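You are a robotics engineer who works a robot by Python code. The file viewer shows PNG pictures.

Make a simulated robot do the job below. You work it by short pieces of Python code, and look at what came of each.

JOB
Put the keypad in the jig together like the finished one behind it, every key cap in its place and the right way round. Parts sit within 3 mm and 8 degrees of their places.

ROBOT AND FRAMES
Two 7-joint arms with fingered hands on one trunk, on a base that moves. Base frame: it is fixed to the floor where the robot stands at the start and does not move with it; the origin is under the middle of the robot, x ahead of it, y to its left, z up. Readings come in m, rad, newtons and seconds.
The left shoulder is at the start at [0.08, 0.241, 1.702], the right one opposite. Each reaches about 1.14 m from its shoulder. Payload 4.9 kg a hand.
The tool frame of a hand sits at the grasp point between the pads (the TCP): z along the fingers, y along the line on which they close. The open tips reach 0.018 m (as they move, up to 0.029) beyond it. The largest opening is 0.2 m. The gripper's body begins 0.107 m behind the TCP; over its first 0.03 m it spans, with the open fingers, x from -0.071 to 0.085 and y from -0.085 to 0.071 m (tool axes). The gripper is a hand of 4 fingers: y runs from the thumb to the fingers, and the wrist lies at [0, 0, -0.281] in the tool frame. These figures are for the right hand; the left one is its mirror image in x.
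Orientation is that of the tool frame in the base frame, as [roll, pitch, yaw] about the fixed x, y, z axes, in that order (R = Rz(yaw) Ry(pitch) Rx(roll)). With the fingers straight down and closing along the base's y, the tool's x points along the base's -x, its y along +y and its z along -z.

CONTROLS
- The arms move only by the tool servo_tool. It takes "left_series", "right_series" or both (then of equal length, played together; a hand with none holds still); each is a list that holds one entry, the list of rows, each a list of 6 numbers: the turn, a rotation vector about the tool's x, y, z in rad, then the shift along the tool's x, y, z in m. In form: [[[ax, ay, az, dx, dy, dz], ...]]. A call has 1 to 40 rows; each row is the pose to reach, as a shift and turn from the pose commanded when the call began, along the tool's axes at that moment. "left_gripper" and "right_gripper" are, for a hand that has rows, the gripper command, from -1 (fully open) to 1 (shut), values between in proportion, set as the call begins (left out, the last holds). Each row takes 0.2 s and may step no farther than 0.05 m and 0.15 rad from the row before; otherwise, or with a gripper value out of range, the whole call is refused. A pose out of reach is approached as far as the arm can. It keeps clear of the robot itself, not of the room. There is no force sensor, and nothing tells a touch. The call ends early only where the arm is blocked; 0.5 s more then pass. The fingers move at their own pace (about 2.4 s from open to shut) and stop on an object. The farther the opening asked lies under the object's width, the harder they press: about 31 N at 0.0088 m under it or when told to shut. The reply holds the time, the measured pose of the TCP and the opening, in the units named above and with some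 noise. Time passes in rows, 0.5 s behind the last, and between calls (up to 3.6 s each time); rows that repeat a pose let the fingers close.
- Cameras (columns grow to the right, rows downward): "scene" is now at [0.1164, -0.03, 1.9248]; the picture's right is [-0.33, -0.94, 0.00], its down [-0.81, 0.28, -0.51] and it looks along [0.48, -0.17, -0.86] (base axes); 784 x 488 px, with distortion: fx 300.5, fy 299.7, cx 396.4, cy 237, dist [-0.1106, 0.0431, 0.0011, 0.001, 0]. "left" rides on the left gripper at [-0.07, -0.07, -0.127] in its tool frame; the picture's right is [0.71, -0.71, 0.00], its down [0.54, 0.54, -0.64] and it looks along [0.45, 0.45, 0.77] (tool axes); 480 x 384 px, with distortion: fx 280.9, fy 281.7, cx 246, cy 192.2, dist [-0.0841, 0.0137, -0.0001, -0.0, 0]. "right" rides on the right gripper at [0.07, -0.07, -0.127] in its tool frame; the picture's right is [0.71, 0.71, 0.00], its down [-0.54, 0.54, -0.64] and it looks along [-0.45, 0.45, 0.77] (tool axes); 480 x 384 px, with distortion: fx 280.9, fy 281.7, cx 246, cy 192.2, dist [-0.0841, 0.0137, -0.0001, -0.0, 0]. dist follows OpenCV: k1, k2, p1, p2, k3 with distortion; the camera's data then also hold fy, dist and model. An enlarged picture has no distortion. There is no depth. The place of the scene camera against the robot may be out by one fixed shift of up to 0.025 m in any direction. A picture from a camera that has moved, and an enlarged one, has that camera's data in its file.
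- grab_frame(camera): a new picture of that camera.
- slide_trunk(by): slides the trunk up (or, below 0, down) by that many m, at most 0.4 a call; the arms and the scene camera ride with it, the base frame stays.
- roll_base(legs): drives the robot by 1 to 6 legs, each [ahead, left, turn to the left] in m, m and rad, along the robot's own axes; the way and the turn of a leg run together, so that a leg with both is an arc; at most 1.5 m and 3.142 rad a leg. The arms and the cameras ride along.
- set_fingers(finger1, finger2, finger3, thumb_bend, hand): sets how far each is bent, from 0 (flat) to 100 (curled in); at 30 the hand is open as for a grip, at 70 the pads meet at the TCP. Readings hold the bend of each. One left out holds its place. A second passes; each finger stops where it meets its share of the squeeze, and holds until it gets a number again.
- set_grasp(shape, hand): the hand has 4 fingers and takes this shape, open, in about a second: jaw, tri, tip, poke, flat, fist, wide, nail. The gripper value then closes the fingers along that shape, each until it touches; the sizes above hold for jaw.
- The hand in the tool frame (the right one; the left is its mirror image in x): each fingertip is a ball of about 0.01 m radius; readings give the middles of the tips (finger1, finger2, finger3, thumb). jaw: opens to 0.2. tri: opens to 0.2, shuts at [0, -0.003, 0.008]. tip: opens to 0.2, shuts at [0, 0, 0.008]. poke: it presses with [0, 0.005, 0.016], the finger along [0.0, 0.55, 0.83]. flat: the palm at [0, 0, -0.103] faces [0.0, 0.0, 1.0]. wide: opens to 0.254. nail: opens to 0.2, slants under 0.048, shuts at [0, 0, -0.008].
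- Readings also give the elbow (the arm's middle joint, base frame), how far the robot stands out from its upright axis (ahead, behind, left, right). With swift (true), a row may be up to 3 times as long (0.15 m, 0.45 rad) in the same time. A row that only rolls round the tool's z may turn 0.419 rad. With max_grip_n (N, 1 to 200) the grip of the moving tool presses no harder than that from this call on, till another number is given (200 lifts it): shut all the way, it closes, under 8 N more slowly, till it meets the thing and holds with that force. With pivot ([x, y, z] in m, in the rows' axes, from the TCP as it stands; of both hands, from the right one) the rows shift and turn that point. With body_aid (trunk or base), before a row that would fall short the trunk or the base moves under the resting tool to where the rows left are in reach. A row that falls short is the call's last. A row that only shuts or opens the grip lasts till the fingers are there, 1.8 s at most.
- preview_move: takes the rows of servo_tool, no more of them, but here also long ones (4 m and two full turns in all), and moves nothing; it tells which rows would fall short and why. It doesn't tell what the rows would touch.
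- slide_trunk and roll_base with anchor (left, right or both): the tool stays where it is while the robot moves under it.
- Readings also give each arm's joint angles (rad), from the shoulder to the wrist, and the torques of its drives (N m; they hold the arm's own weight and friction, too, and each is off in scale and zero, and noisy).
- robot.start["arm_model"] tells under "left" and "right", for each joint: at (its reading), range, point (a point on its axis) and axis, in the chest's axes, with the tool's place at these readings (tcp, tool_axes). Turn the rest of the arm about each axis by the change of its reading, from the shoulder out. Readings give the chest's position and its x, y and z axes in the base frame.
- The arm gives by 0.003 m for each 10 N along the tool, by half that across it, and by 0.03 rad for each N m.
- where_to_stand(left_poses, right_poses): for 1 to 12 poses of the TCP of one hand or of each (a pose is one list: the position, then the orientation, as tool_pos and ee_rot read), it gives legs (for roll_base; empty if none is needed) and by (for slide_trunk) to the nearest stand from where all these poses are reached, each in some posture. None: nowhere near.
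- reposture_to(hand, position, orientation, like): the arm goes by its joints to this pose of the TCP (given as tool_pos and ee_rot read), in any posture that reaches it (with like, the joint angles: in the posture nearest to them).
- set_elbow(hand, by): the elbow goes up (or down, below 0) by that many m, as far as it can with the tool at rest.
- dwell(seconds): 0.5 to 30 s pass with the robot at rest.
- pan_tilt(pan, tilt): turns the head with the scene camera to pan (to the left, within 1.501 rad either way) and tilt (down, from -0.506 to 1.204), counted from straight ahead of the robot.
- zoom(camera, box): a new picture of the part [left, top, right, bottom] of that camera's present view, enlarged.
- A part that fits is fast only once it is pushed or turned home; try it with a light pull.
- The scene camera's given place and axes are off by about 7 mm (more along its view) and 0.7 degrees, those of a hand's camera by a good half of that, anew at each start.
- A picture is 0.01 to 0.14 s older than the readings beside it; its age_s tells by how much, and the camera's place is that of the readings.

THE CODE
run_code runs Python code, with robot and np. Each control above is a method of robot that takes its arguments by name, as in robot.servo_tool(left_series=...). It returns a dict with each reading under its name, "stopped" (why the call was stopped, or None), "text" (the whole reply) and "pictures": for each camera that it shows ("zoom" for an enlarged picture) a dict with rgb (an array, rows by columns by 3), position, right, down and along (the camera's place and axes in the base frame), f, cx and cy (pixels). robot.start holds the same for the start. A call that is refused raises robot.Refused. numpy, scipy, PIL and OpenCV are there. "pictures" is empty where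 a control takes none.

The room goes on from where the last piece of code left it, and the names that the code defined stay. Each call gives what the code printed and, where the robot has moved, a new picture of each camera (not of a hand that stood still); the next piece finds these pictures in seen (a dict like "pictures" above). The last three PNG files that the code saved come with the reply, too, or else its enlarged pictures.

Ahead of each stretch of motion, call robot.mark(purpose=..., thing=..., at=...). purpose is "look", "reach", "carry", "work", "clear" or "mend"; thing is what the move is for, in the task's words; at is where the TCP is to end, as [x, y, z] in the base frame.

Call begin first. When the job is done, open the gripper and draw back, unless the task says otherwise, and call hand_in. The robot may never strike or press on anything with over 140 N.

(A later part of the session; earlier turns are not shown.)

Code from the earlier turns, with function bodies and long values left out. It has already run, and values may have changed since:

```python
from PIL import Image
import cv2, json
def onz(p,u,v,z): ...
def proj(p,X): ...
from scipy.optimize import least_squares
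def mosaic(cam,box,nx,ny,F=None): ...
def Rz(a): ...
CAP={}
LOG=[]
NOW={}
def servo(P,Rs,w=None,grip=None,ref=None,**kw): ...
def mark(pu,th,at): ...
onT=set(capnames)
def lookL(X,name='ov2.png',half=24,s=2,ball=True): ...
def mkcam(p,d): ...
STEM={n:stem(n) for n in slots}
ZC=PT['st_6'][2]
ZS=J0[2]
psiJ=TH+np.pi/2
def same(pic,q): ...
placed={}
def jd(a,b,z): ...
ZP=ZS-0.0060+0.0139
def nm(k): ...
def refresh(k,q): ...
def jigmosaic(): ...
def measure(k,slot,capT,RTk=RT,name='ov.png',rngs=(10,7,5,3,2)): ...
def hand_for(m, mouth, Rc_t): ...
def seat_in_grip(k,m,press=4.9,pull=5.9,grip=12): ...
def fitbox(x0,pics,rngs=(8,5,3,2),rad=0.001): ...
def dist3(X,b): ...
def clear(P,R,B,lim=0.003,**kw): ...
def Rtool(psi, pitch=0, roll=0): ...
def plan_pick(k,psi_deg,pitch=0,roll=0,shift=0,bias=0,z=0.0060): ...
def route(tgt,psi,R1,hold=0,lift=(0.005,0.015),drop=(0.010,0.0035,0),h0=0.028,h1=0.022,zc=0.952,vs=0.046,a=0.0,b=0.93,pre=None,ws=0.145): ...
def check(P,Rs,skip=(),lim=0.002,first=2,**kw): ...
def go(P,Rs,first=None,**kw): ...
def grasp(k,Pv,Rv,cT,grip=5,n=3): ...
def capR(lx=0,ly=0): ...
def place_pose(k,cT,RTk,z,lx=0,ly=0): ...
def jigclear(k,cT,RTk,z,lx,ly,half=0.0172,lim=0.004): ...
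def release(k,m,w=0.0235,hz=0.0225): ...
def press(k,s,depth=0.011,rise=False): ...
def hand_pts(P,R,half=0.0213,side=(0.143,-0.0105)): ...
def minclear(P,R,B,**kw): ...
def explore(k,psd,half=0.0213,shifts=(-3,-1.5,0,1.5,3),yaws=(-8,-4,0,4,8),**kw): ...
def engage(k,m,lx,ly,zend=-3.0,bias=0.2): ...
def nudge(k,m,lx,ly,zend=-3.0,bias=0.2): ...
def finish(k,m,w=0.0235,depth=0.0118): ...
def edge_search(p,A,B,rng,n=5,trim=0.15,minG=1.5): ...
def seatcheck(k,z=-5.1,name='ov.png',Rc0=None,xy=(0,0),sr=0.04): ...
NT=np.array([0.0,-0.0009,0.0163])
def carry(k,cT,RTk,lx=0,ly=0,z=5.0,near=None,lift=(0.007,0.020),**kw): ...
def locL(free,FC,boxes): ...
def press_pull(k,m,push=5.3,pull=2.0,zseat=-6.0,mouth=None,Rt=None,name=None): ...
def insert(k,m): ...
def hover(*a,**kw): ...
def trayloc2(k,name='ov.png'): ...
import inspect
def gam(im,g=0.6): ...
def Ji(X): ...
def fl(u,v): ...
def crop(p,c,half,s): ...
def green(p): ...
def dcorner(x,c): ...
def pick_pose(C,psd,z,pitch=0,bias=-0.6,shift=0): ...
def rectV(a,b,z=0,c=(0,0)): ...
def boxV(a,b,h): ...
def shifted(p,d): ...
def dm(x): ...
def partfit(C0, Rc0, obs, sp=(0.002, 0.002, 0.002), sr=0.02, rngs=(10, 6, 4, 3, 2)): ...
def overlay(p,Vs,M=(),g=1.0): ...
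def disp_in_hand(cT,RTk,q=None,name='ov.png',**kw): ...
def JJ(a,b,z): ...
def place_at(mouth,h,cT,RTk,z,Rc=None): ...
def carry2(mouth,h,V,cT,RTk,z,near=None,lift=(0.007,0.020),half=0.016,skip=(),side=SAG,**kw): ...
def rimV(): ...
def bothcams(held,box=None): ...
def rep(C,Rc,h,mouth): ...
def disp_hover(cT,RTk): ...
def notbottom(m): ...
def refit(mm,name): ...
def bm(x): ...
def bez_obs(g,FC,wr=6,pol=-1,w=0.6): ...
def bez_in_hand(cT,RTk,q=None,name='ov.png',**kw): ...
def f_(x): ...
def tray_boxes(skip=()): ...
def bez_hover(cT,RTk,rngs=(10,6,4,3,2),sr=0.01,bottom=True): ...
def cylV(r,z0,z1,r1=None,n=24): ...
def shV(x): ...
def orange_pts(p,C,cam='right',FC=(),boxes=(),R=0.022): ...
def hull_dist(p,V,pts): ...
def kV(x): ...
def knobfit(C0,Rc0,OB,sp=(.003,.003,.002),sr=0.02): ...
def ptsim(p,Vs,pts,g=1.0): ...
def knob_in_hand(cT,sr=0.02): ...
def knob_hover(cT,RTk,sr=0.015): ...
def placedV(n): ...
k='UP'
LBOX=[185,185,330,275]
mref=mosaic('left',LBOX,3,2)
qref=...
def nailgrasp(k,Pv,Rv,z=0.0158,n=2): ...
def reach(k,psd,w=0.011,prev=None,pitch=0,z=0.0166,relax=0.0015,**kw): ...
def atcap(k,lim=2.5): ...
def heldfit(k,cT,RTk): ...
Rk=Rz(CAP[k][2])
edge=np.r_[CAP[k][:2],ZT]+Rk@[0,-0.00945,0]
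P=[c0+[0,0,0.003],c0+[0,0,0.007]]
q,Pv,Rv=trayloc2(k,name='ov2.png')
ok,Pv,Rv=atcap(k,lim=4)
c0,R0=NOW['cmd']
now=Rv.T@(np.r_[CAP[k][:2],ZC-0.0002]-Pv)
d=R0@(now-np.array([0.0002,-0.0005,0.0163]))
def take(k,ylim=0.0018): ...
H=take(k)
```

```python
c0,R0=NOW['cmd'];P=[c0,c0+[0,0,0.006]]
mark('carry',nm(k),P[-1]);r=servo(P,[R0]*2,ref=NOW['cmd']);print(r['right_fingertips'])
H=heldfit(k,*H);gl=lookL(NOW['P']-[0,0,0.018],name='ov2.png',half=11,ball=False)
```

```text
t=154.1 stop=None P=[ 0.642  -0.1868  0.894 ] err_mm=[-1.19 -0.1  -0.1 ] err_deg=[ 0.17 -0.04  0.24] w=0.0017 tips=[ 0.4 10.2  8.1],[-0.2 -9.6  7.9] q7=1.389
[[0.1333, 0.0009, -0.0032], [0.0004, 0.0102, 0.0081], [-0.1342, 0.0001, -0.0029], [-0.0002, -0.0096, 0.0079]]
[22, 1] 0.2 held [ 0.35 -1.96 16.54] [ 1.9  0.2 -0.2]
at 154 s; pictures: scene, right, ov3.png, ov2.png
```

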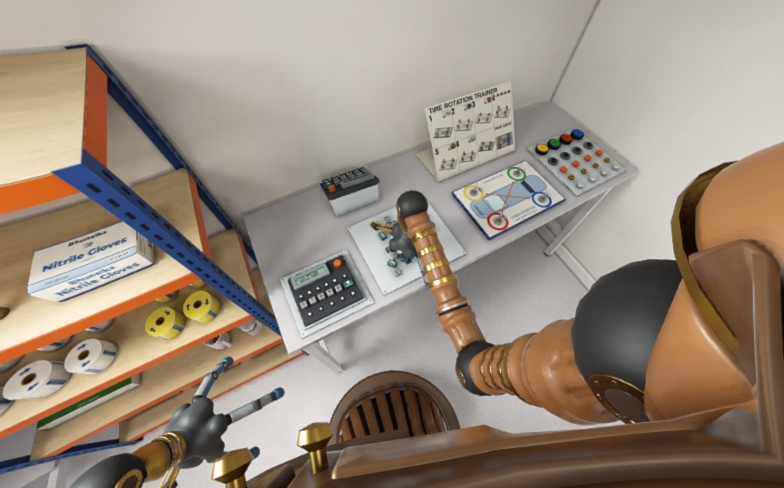

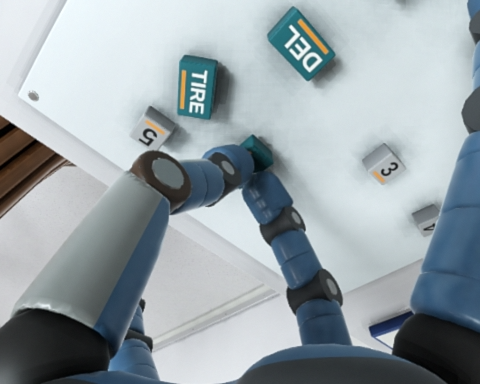

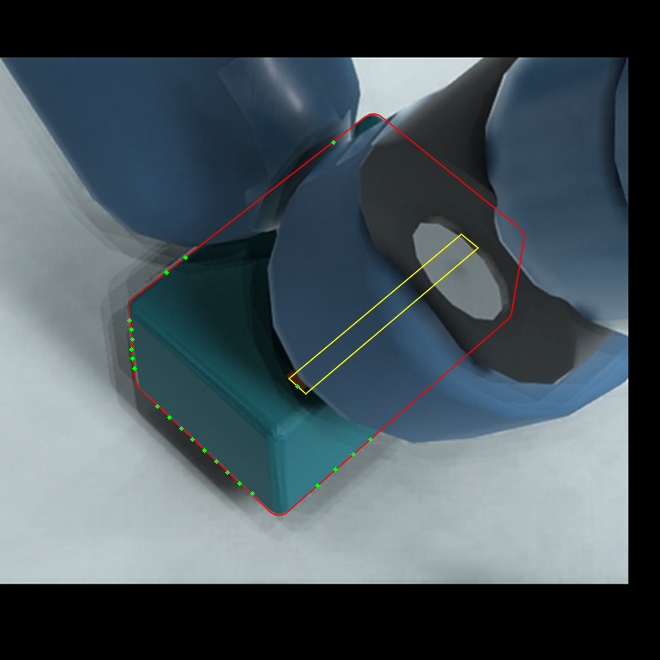

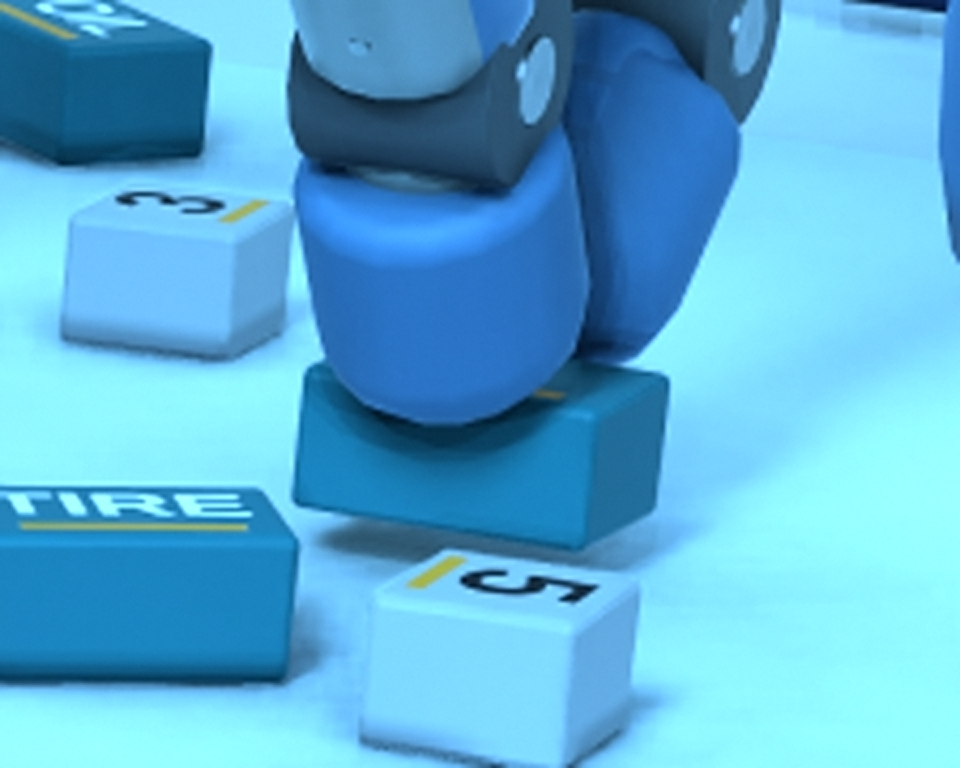

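```python
def gray(p): 
    g=cv2.cvtColor(p['rgb'],cv2.COLOR_RGB2GRAY).astype(np.float32);g=np.log(g+10);g=g-cv2.GaussianBlur(g,(0,0),6);return np.clip(128+g*220,0,255).astype(np.uint8)
GREF=gray(mref);mk_=np.full(GREF.shape,255,np.uint8)
keyzone=np.array([JJ(a,b,z) for a in(-18,175) for b in(-50,108) for z in(-7,120)]);keyzone=keyzone[((keyzone-qref['position'])@qref['along'])>0.03]
cv2.fillConvexPoly(mk_,cv2.convexHull(proj(qref,keyzone).astype(np.int32)),0);mk_[cv2.dilate((mref['rgb'].sum(2)==0).astype(np.uint8),np.ones((25,25)))>0]=0;mk_[:14]=0;mk_[-14:]=0;mk_[:,:14]=0;mk_[:,-14:]=0
FREF=cv2.goodFeaturesToTrack(GREF,150,0.03,8,mask=mk_,blockSize=7)
XREF=np.array([onz(qref,u,v,ZS-0.02) for u,v in FREF[:,0]]);keep=((XREF-qref['position'])@qref['along']>0.1)&(np.linalg.norm(XREF-JJ(70,20,0),axis=1)<0.22);FREF=FREF[keep];XREF=XREF[keep];print(len(FREF))
def locL_ref():
    p=mosaic('left',LBOX,3,2);g=gray(p);f2,st,err=cv2.calcOpticalFlowPyrLK(GREF,g,FREF,None,winSize=(21,21),maxLevel=2);ok=st[:,0]>0
    q0=same(p,qref);X=XREF[ok];uv=f2[ok,0]
    s=least_squares(lambda d:np.r_[(proj(mkcam(q0,d),X)-uv).ravel()/0.3,d[:3]/0.003,d[3:]/0.0003],np.zeros(6),loss='cauchy',x_scale='jac')
    print('left ref',ok.sum(),'d',(s.x*1000).round(2),'med',(np.median(np.abs(s.fun[:-6]))*0.3).round(2));return mkcam(q0,s.x)
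im=mref['rgb'].copy()
for u,v in FREF[:,0]: cv2.circle(im,(int(u),int(v)),3,(255,0,0),-1)
Image.fromarray(im[::-1,::-1]).save('ov2.png')
onT.discard(k); P,Rs=carry(k,*H,lift=(0.014,)); mark('carry',nm(k),P[-1]); r=go(P,Rs); print(r['stopped']); m=hover(k,*H)
qq=locL_ref();X=np.array([STEM[n] for n in('1','UP','OIL','ENTER')]);print((proj(same(mref,qq),X)-proj(same(mref,m['qL']),X)).round(2))
```

```text
44
15 rows; near: {}
every row is in reach
cap clearance (np.float64(0.029582021638380612), 'TIRE')
t=157.4 stop=None P=[0.6417 0.0327 0.9242] err_mm=[-0.34 -0.85  0.52] err_deg=[ 0.39  0.   -0.39] w=0.0018 tips=[ 0.4 10.2  8.1],[ 0.3 -8.8  6.5] q7=0.286
None
locate right ['3', '4', '5', 'DEL', 'ENTER', 'sDN', 's0', 's9'] d [-0.7 -0.1  2.8  0.8 -0.1 -0.4] med 0.24
locate left ['1', '2', '3', '4', '5', 'OIL', 'TIRE', 'SERV', 'DEL', 'ENTER'] d [0.3 2.4 2.3 0.3 0.1 0.5] med 0.09
right only [21, 1] 0.19 UP: bottom - stem top (right,up,z) mm [-0.2  -1.18  5.77]  rot deg [-0.01 -0.06 -0.61]
both [21, 1, 30] 0.33 UP: bottom - stem top (right,up,z) mm [-0.16 -1.12  5.69]  rot deg [-0.45 -0.21 -0.55]
in tool [ 0.52 -1.38 16.43] [-0.61 -0.64 -0.03] vision-cmd [-0.07 -0.1   0.82]
left ref 44 d [-0.27 -0.13  0.15  0.04 -0.09 -0.04] med 0.07
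[[ 0.26 -0.52]
 [ 0.7   0.16]
 [-0.03 -0.1 ]
 [ 0.52  0.52]]
at 157 s; pictures: scene, right, ov2.png, ov.png
```

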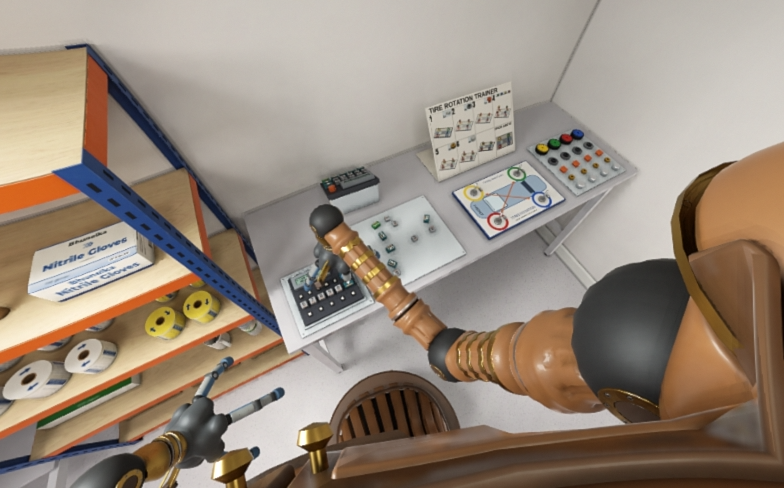

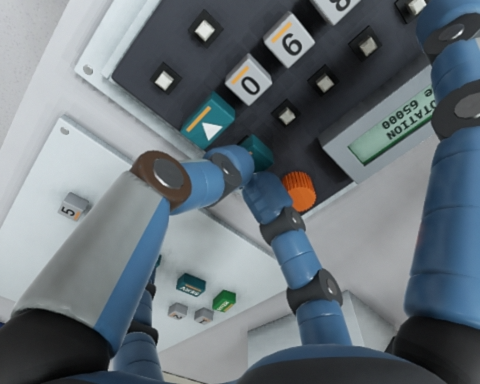

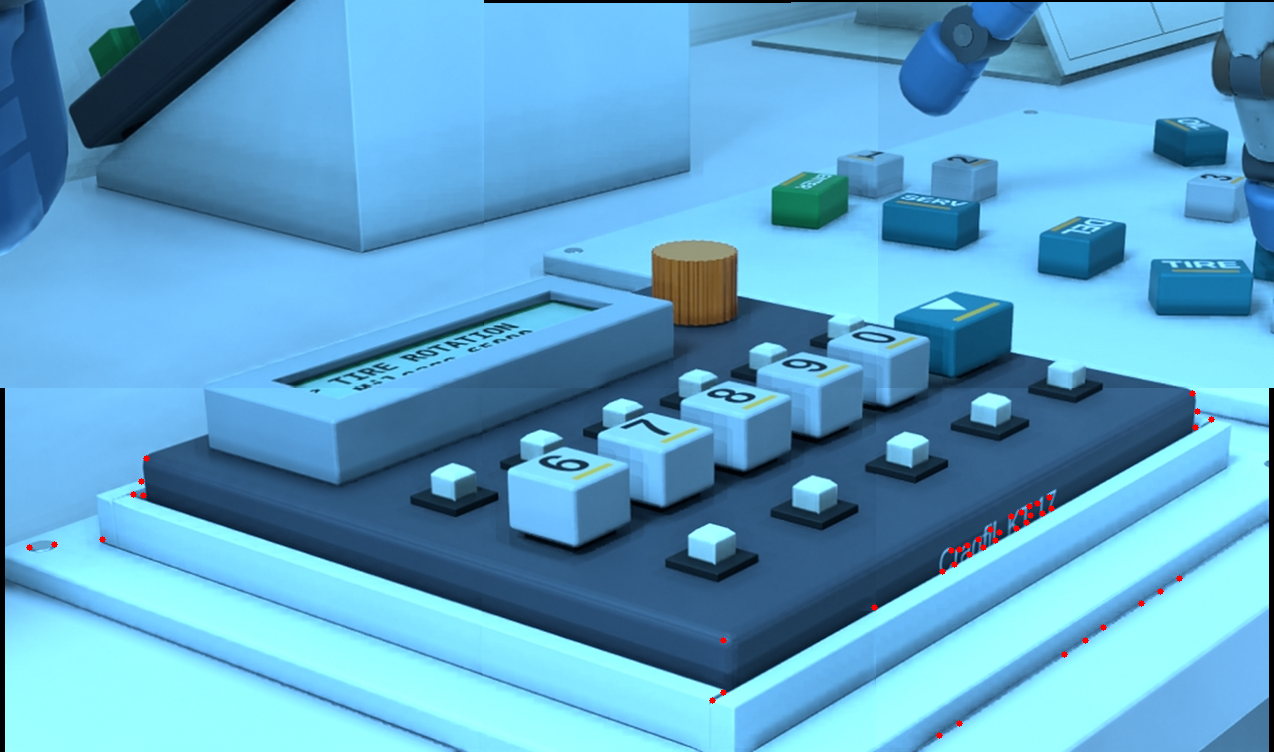

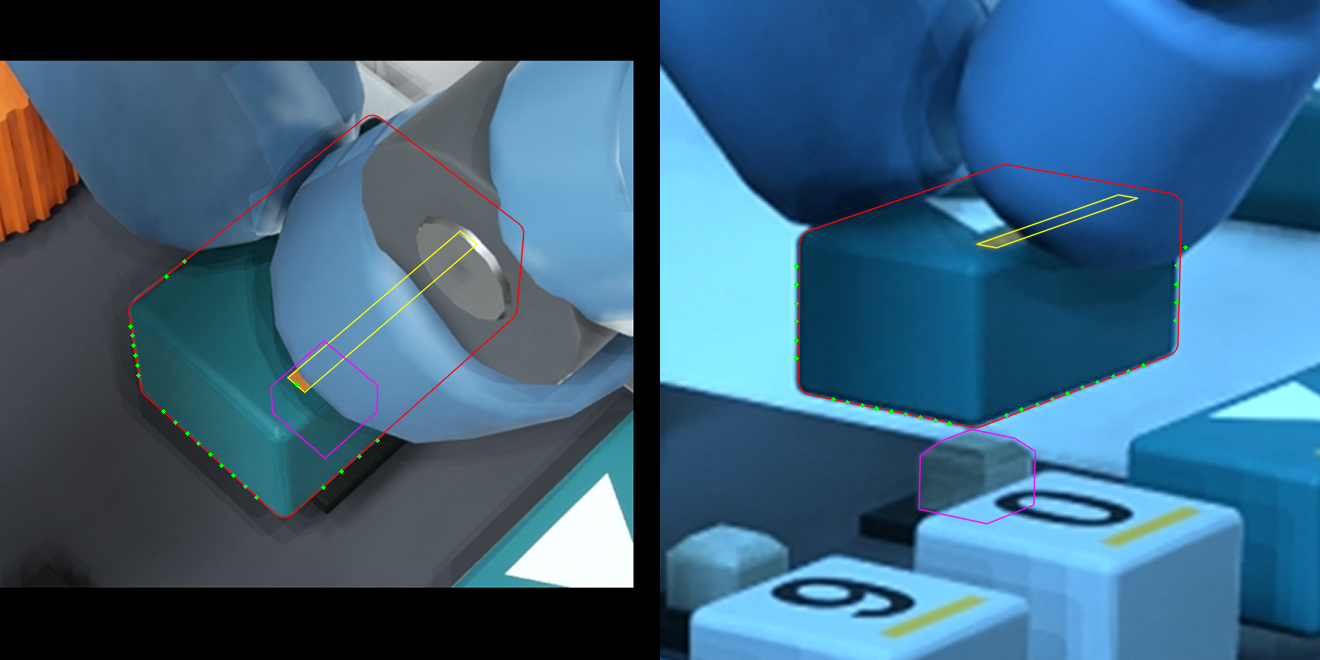

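```python
def locL(free,FC,boxes): return locL_ref()
m=insert(k,m)
```

```text
t=158.5 stop=None P=[0.6433 0.0331 0.9147] err_mm=[ 0.3  -0.36  0.01] err_deg=[-0.09  0.04 -0.37] w=0.0018 tips=[ 0.4 10.2  8.1],[-0.1 -9.   8.8] q7=0.278
locate right ['3', '4', '5', 'DEL', 'ENTER', 'sDN', 's0', 's9'] d [-0.9 -0.7  4.2  0.3  0.2 -0.3] med 0.24
left ref 44 d [-0.39 -0.16  0.29  0.01 -0.14 -0.06] med 0.07
right only [23, 1] 0.17 UP: bottom - stem top (right,up,z) mm [ 0.34  0.09 -3.14]  rot deg [-0.34 -0.34 -0.55]
both [23, 1, 14] 0.21 UP: bottom - stem top (right,up,z) mm [ 0.3   0.08 -3.08]  rot deg [-0.45 -0.25 -0.7 ]
in tool [ 0.67 -1.65 15.89] [-0.36  0.21 -0.63] vision-cmd [ 0.46 -0.27  0.51]
t=160.0 stop=None P=[0.6435 0.0339 0.913 ] err_mm=[ 0.86  0.34 -0.71] err_deg=[-0.19 -0.11 -0.02] w=0.0017 tips=[ 0.4 10.2  8.1],[ 0.2 -8.9  7.7] q7=0.262
[[0.1163, 0.0, 0.006], [0.0004, 0.0102, 0.0081], [-0.1164, 0.0, 0.0047], [0.0002, -0.0089, 0.0077]] [-0.29 -2.07 -0.04  0.4  -0.1  -0.64  0.02]
locate right ['3', '4', '5', 'DEL', 'ENTER', 'sDN', 's0', 's9'] d [-0.5 -1.7  5.  -0.7 -0.4  0. ] med 0.25
left ref 44 d [ 0.57  0.15 -0.36  0.1   0.08  0.06] med 0.07
right only [21, 1] 0.09 UP: bottom - stem top (right,up,z) mm [ 0.02 -0.35 -5.45]  rot deg [-0.11 -0.24  0.21]
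both [21, 1, 13] 0.12 UP: bottom - stem top (right,up,z) mm [ 0.21 -0.05 -6.04]  rot deg [-0.4  -0.18  0.17]
in tool [ 0.5  -1.29 16.35] [-0.5  -0.07 -0.11] vision-cmd [ 0.11 -0.3  -0.98]
pull mm 1.49
UP HOME
at 160 s; pictures: scene, right, ov2.png, ov3.png
```

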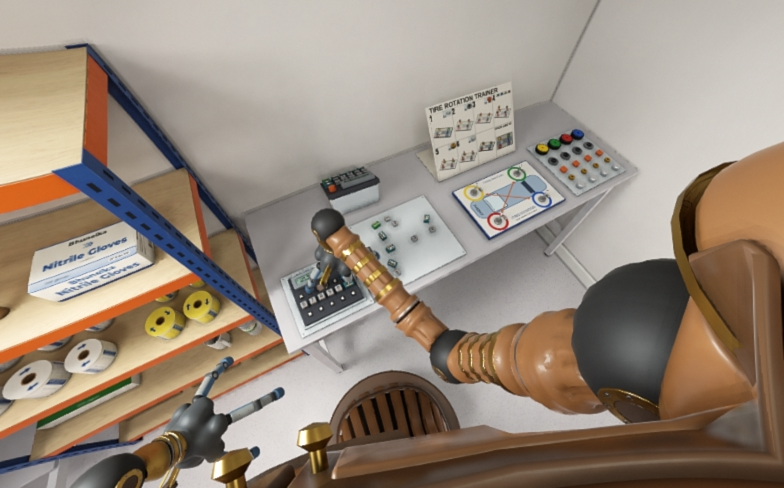

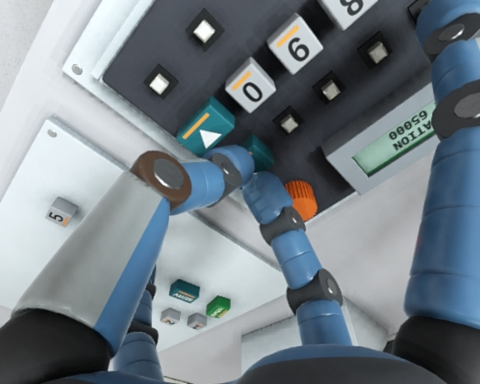

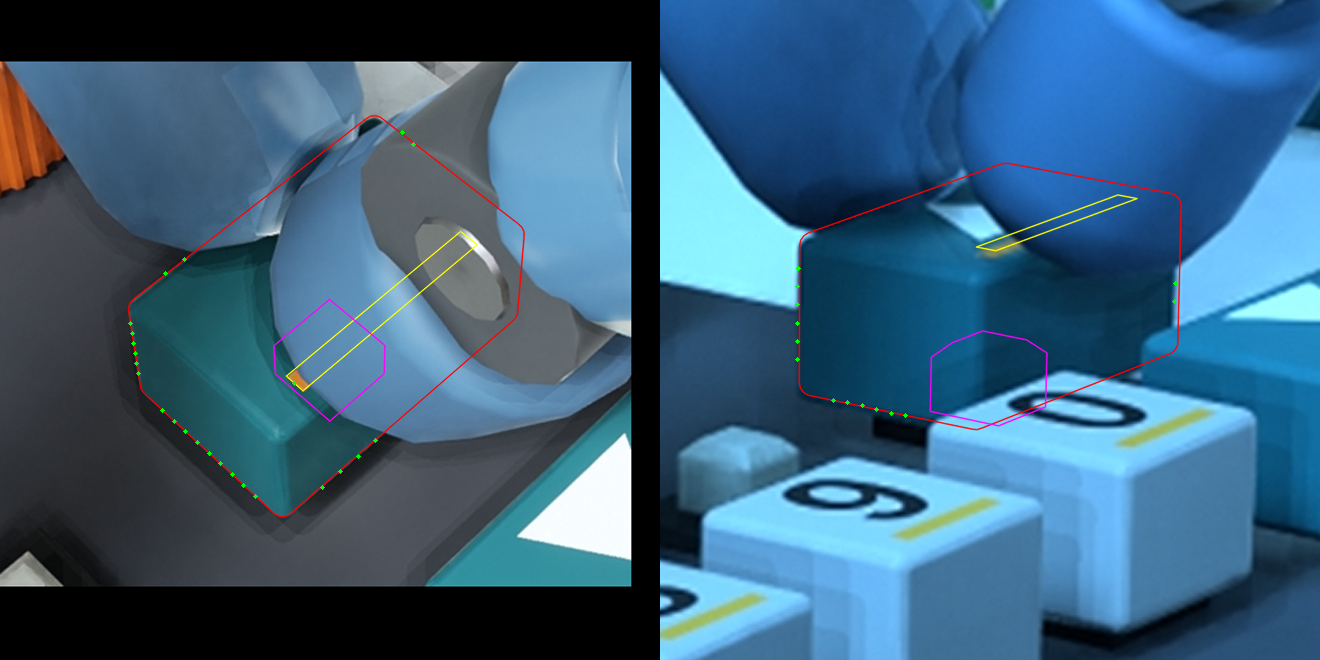

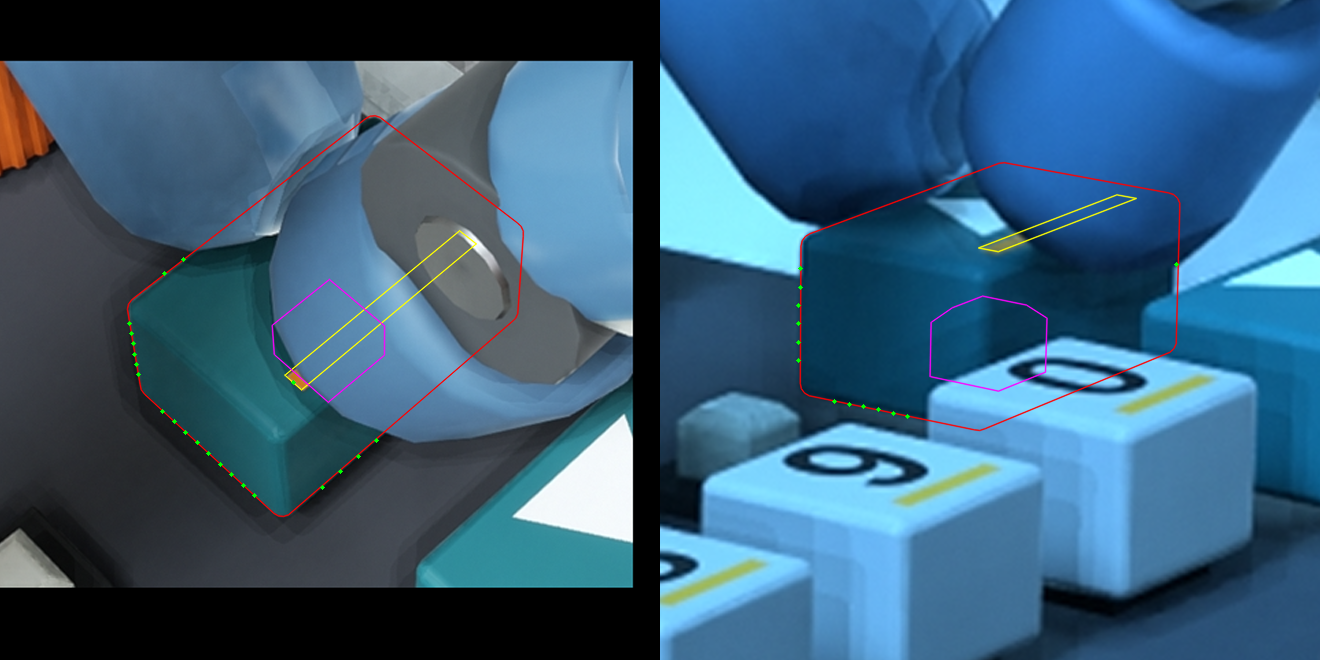

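```python
def sides(k,psd,pitch=0):
    tgt,R1,cT=plan_pick(k,psd,pitch=pitch,z=0.016)
    return clear(tgt,R1,tray_boxes([k]),lim=0.004,half=0.017)+sum([clear(tgt,R1,tray_boxes([k]),lim=0.002,half=0.011,side=sd) for sd in((0.135,-0.004),(0.127,0.002),(0.115,0.006))],[])
k='5';psd=np.degrees(CAP[k][2])-180;print(psd,sides(k,psd))
P,Rs,w=reach(k,psd,w=0.013); mark('reach',nm(k),P[-1]); r=go(P,Rs,w=w)
H=take(k)
```

```text
-75.46102103926935 []
18 rows; near: {}
every row is in reach
t=164.1 stop=None P=[ 0.6065 -0.1372  0.8891] err_mm=[-0.68 -0.28  0.24] err_deg=[-0.04 -0.15 -0.27] w=0.0121 tips=[ 0.2 16.8  8. ],[ -0.3 -16.    7.7] q7=1.48
seen ['DEL', 'TIRE'] off [] rms 0.06 vision-cmd [-1.34 -1.44  0.47]
[31, 18] 0.44 cap vs map [ 0.11 -0.06 -0.  ] [ 0.1 -0.   0.2] in tool [ 0.37 -0.82 17.26]
adjust [-0.    0.01 -1.16]
t=164.6 stop=None P=[ 0.6073 -0.1368  0.887 ] err_mm=[ 0.07  0.12 -0.76] err_deg=[-0.07 -0.15 -0.25] w=0.0121 tips=[ 0.2 16.8  8. ],[ -0.3 -16.    7.7] q7=1.478
seen ['DEL', 'TIRE'] off [] rms 0.03 vision-cmd [-0.57 -1.28  0.19]
[30, 18] 0.6 cap vs map [ 0.01  0.02 -0.  ] [0. 0. 0.] in tool [-0.4  -0.86 15.82]
CHECK THE CAP
at 165 s; pictures: scene, right, ov2.png, ov.png
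```

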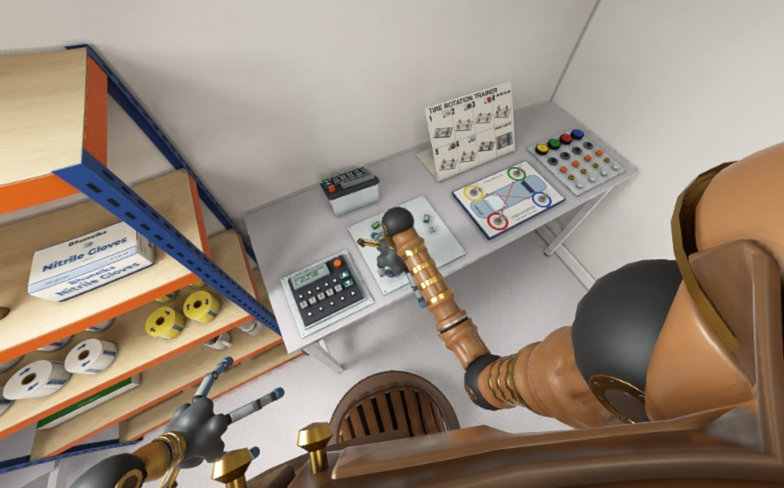

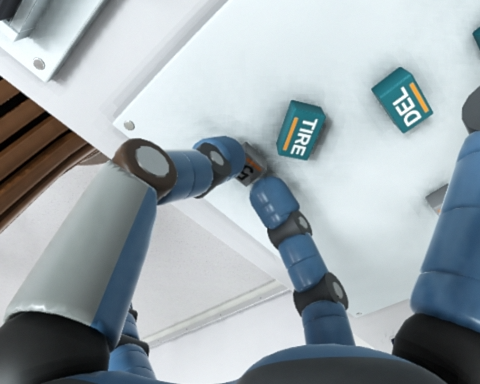

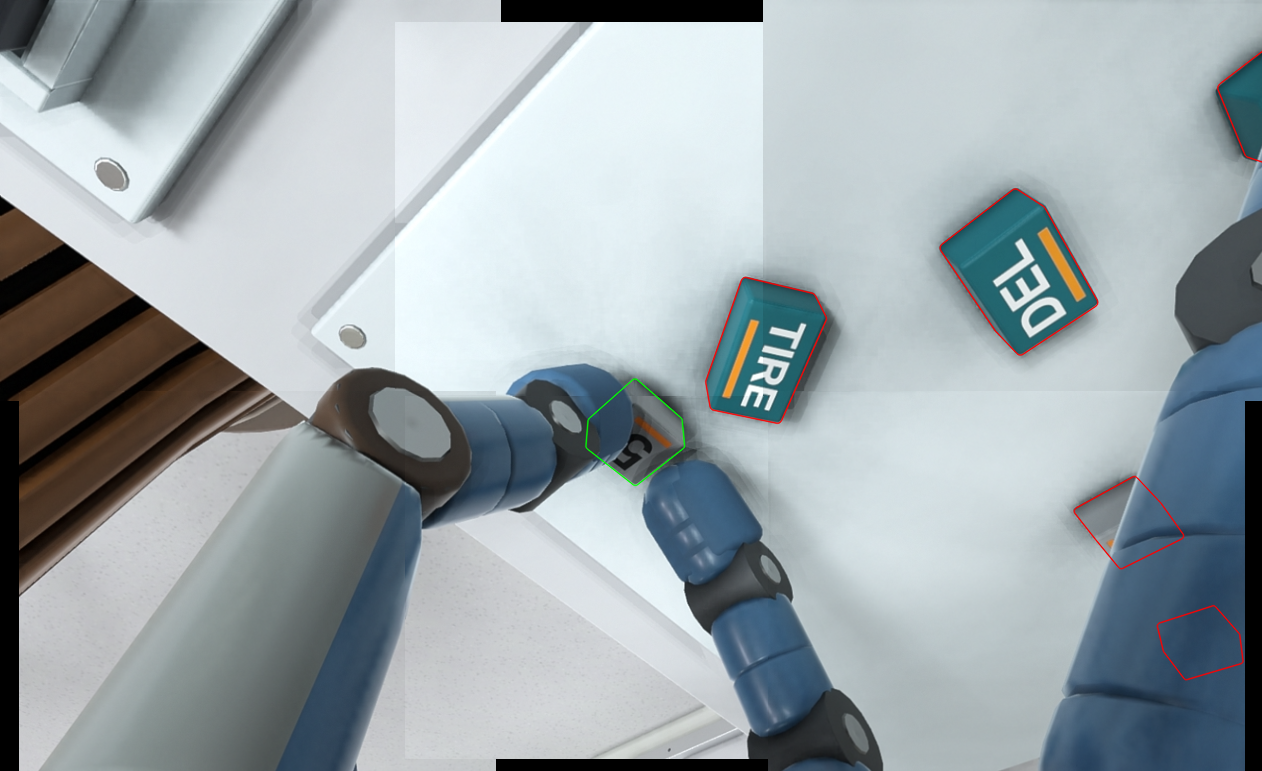

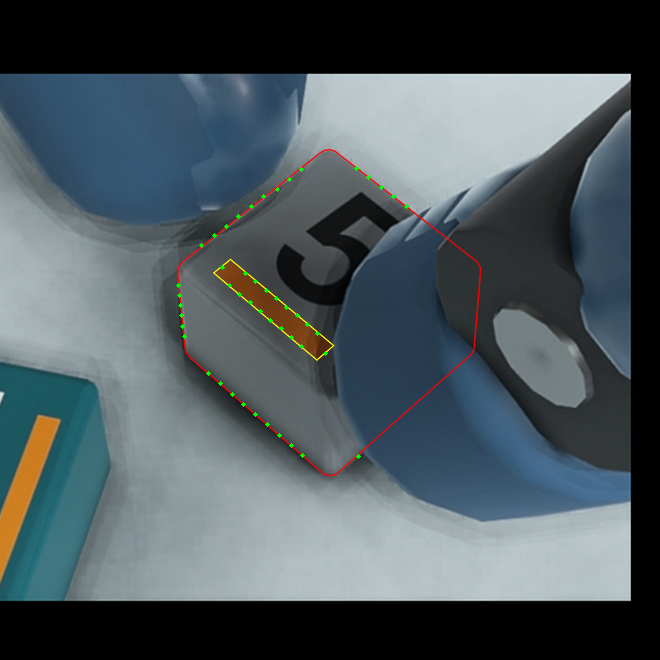

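```python
exec(inspect.getsource(atcap).replace("info['med']<0.6","info['med']<0.8").replace("np.abs(d).max()<lim","np.abs(d).max()<lim and np.abs(rv).max()<3"))
H=take(k)
if H is not None:
    onT.discard(k); P,Rs=carry(k,*H,near=psiJ+np.pi/2,hold=1)
```

```text
seen ['DEL', 'TIRE'] off [] rms 0.03 vision-cmd [-0.57 -1.28  0.18]
[30, 18] 0.6 cap vs map [ 0.01  0.02 -0.  ] [0. 0. 0.] in tool [-0.4  -0.86 15.82]
t=165.7 stop=None P=[ 0.6055 -0.1375  0.8884] err_mm=[-1.73 -0.64  0.62] err_deg=[-0.02 -0.24 -0.17] w=0.0 tips=[0.6 8.7 7.5],[ 0.4 -9.4  7.9] q7=1.478
[[0.1398, -0.0004, -0.0081], [0.0006, 0.0087, 0.0075], [-0.1378, 0.0, -0.007], [0.0004, -0.0094, 0.0079]]
[18, 7] 0.51 held [ 0.16 -2.12 16.31] [-0.   0.3 -1.8]
28 rows; near: {}
every row is in reach
cap clearance (np.float64(0.0107036738751127), 'TIRE')
at 166 s; pictures: scene, right, ov2.png, ov.png, ov3.png
```

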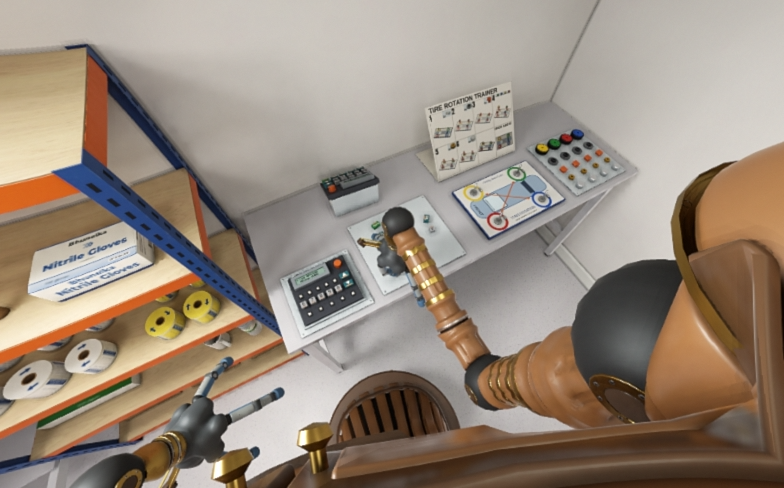

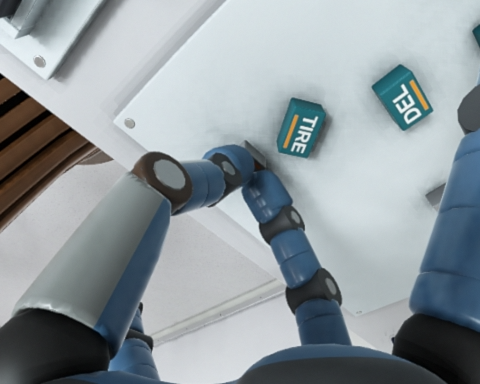

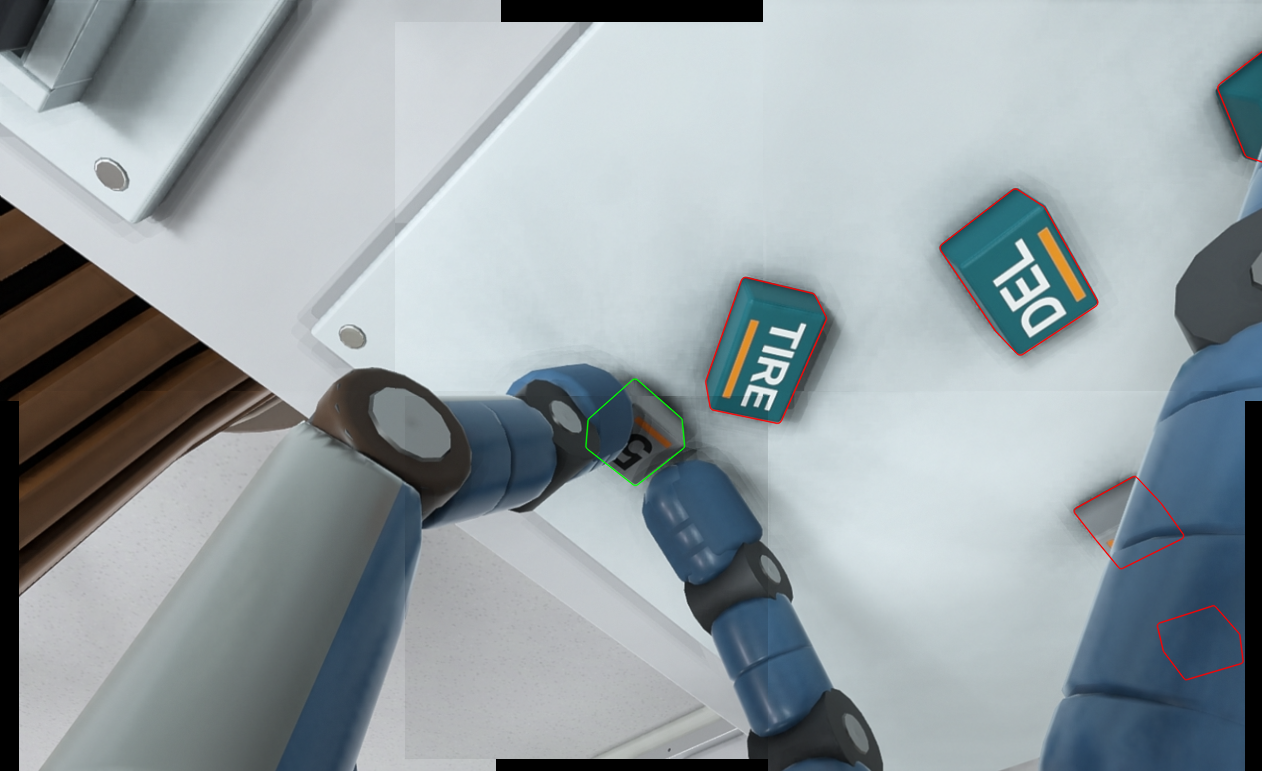

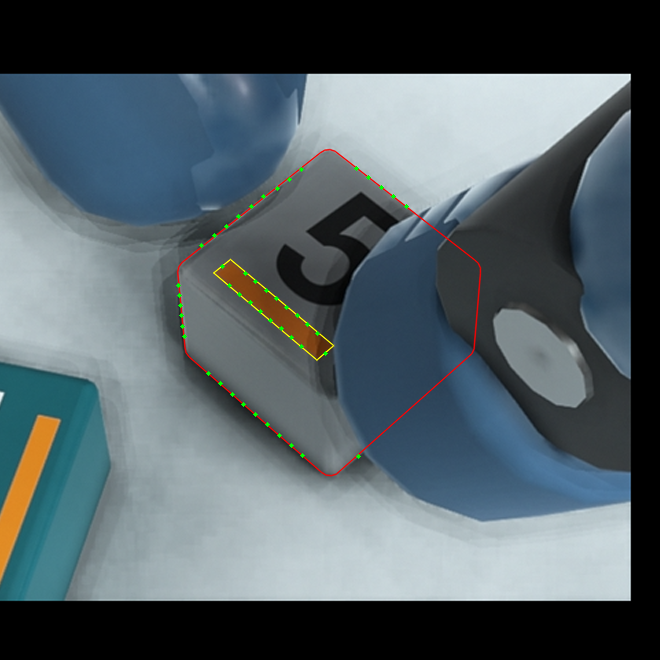

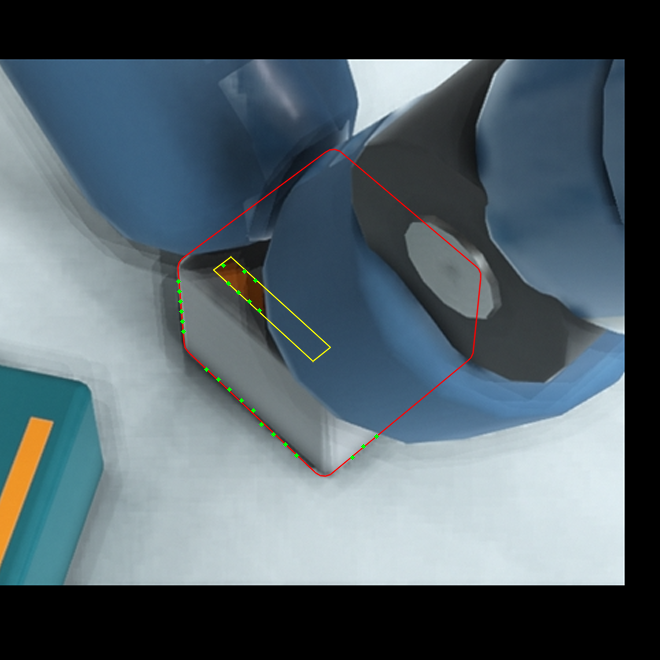

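```python
P,Rs=carry(k,*H,near=psiJ+np.pi/2,ws=0.149);mark('carry',nm(k),P[-1]); r=go(P,Rs); print(r['stopped']); m=hover(k,*H)
```

```text
26 rows; near: {}
every row is in reach
cap clearance (np.float64(0.011864507070298907), 'TIRE')
t=171.4 stop=None P=[0.6345 0.0678 0.9218] err_mm=[-1.22 -1.21 -1.91] err_deg=[ 0.24 -0.04 -0.25] w=0.0 tips=[ 0.1 10.5  7.6],[ 0.4 -9.4  7.9] q7=-1.216
None
locate right ['1', '2', '3', 'SERV', 'DEL', 'ENTER', 'sDN', 's0', 's8', 's9', 'sUP'] d [ 0.8 -2.4 -0.1  1.5  1.4  0.2] med 0.15
left ref 44 d [ 0.06  1.49 -0.18 -0.64  0.    0.11] med 0.1
right only [18, 7] 0.26 5: bottom - stem top (right,up,z) mm [ 0.7  -1.22  3.75]  rot deg [ 0.27 -0.94 -0.08]
both [18, 6, 28] 0.5 5: bottom - stem top (right,up,z) mm [ 0.39 -1.05  3.33]  rot deg [0.42 0.48 0.29]
in tool [-0.09 -1.55 16.72] [0.3  0.36 0.63] vision-cmd [-1.52  0.36 -1.25]
at 171 s; pictures: scene, right, ov.png
```

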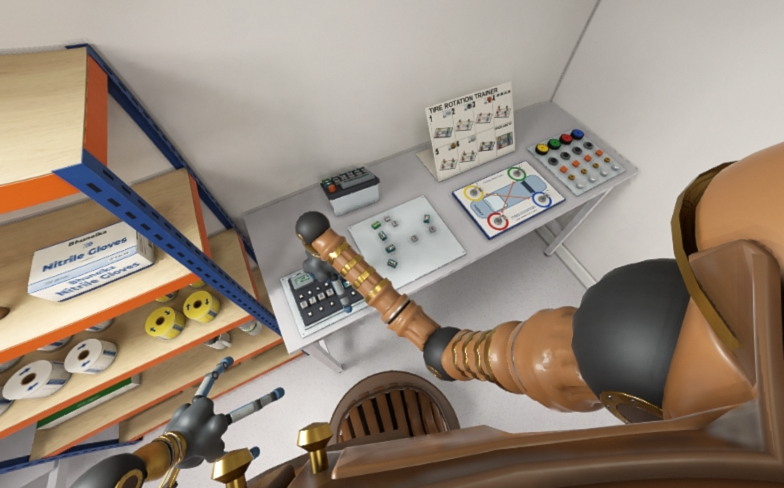

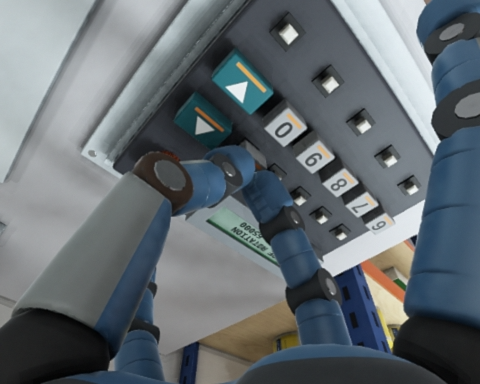

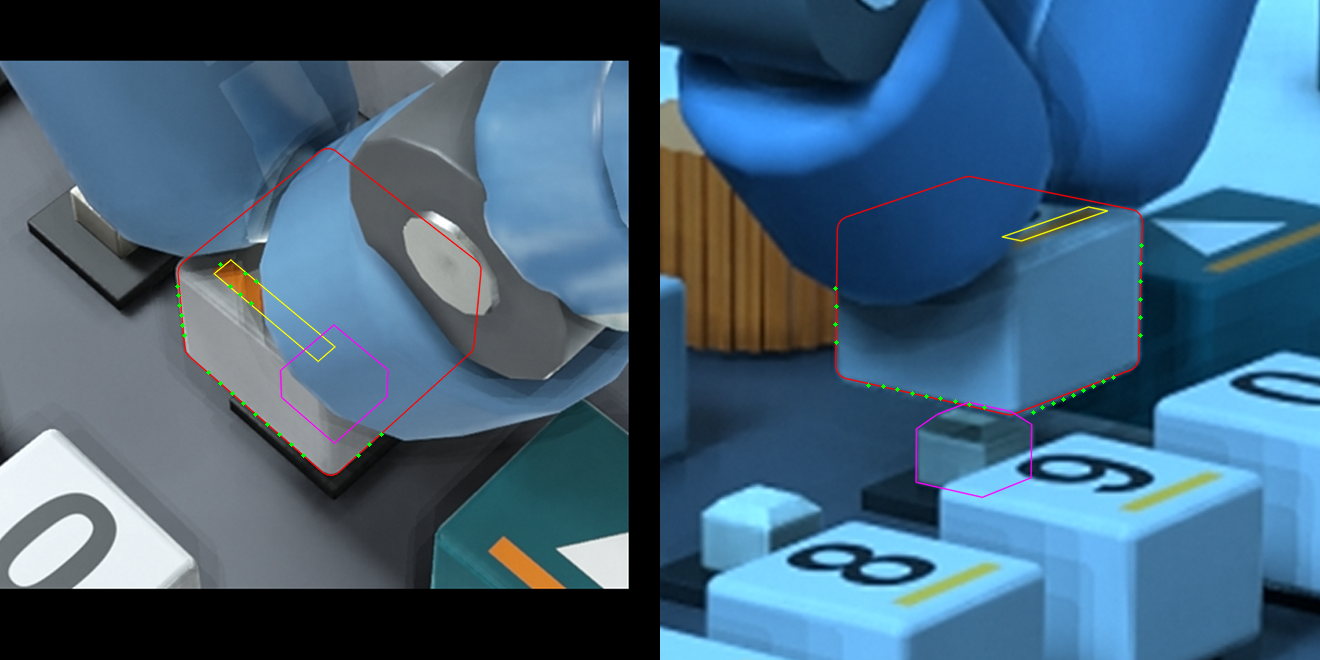

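```python
m=insert(k,m)
```

```text
t=172.5 stop=None P=[0.6356 0.07   0.9185] err_mm=[-1.29  0.09  1.46] err_deg=[ 0.37 -0.08  0.02] w=0.0 tips=[ 0.1 10.5  7.6],[ 0.4 -9.4  7.9] q7=-1.215
locate right ['1', '2', '3', 'SERV', 'DEL', 'ENTER', 'sDN', 's0', 's8', 's9', 'sUP'] d [ 1.6 -3.2 -1.4 -0.1  0.7  0.2] med 0.17
left ref 44 d [-0.94  0.53  0.41 -0.34 -0.34  0.21] med 0.16
right only [18, 7] 0.36 5: bottom - stem top (right,up,z) mm [ 0.57  0.85 -0.31]  rot deg [-0.37 -1.3   0.08]
both [18, 7, 22] 0.39 5: bottom - stem top (right,up,z) mm [ 0.57  0.83 -0.26]  rot deg [-0.53 -1.35  0.25]
in tool [-0.06 -1.41 16.5 ] [-0.62 -1.38 -0.04] vision-cmd [-0.5   0.13  1.57]
NOT ENTERED
at 172 s; pictures: scene, right, ov2.png
```

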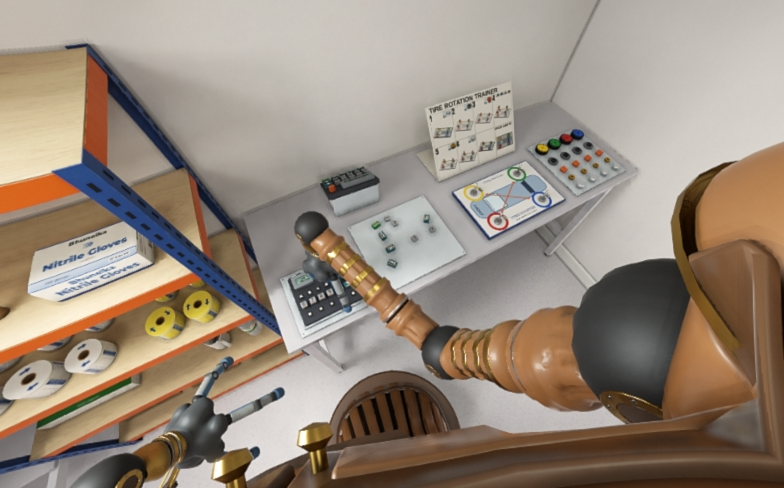

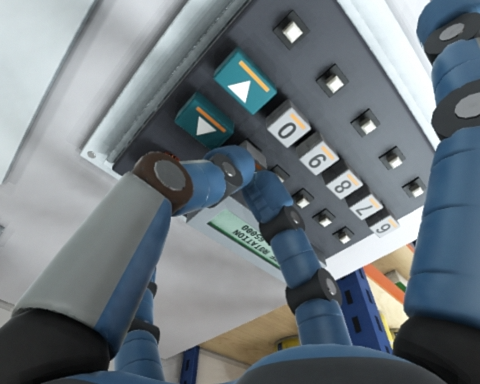

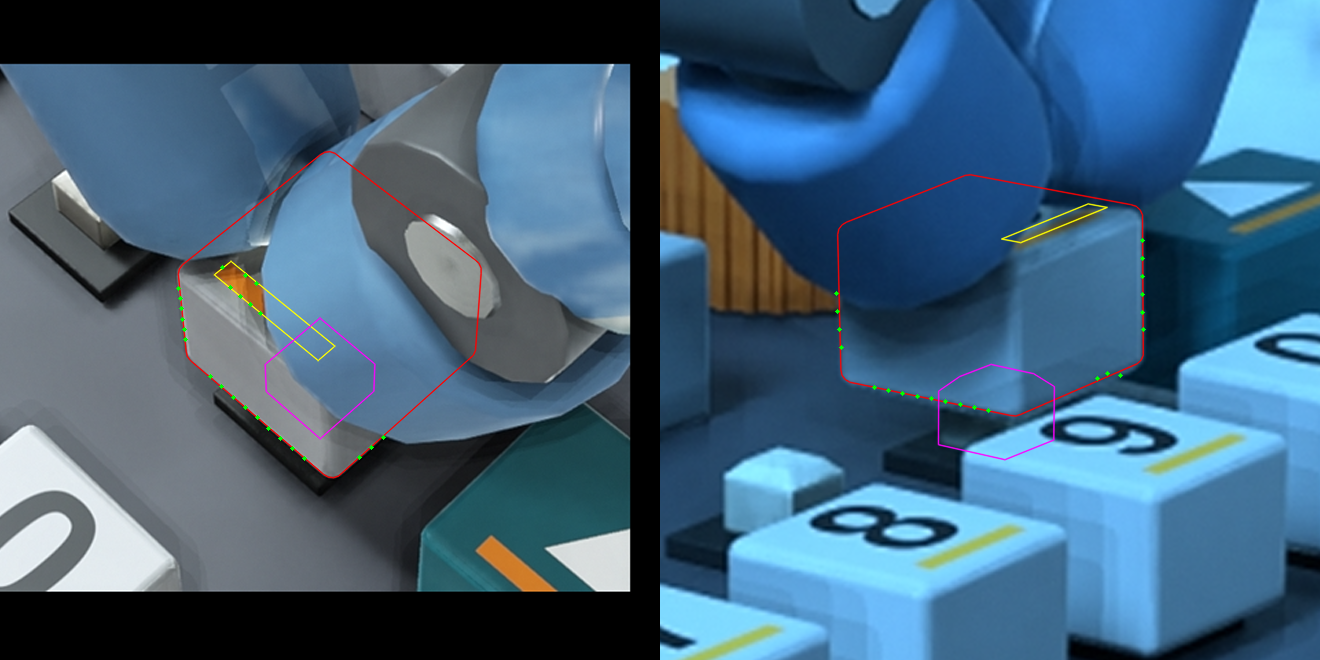

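```python
def reengage(k,m,free=-1.0,gain=1.15):
    c0,R0=NOW['cmd'];defl=max(0,(m['Pv']-c0)[2]*1000-free);l=-m['e'][:2]*gain
    zs=[defl*0.85,defl*0.8,(defl*0.8+defl-3.0-m['e'][2])/2,defl-3.2-m['e'][2]]
    P=[c0+jd(l[0]*f,l[1]*f,z) for f,z in zip((0.8,1.1,1.0,1.0),zs)]
    mark('carry',nm(k),P[-1]);return servo(P,[R0]*4,ref=NOW['cmd'])
def finish(k,m2):
    if m2['e'][2]<-2.0 and np.abs(m2['e'][:2]).max()<0.9 and np.abs(m2['rv']).max()<5:
        r=press_pull(k,m2);m3=hover(k,m2['capT'],m2['RT'],name='ov3.png')
        print('pull mm',round(((NOW['cmd'][0]-m3['Pv'])[2]-(m2['cmd']-m2['Pv'])[2])*1000,2))
        if abs(m3['e'][2]+5.9)<0.45: placed[k]=np.r_[STEM[k][:2],ZP];print(k,'HOME')
        return m3
    print('NOT ENTERED');return m2
reengage(k,m,free=-1.25);m2=hover(k,m['capT'],m['RT'],name='ov2.png');m=finish(k,m2)
```

```text
t=173.6 stop=None P=[0.6356 0.0696 0.9162] err_mm=[-0.19 -0.73 -0.69] err_deg=[ 0.16 -0.12  0.05] w=0.0 tips=[ 0.1 10.5  7.6],[ 0.4 -9.4  7.9] q7=-1.211
locate right ['1', '2', '3', 'SERV', 'DEL', 'ENTER', 'sDN', 's0', 's8', 's9', 'sUP'] d [-0.4 -2.3  0.7  1.3  1.1 -0.2] med 0.16
left ref 44 d [-0.44  1.01  0.19 -0.53 -0.17  0.2 ] med 0.1
right only [18, 7] 0.3 5: bottom - stem top (right,up,z) mm [-0.24 -0.08 -1.66]  rot deg [-0.24 -1.58  0.03]
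both [18, 7, 17] 0.4 5: bottom - stem top (right,up,z) mm [-0.3  -0.01 -1.86]  rot deg [-0.31 -1.78 -0.02]
in tool [-0.1  -1.36 16.63] [ 0.22 -0.37 -0.25] vision-cmd [-0.53  0.42  0.21]
NOT ENTERED
at 174 s; pictures: scene, ov2.png
```

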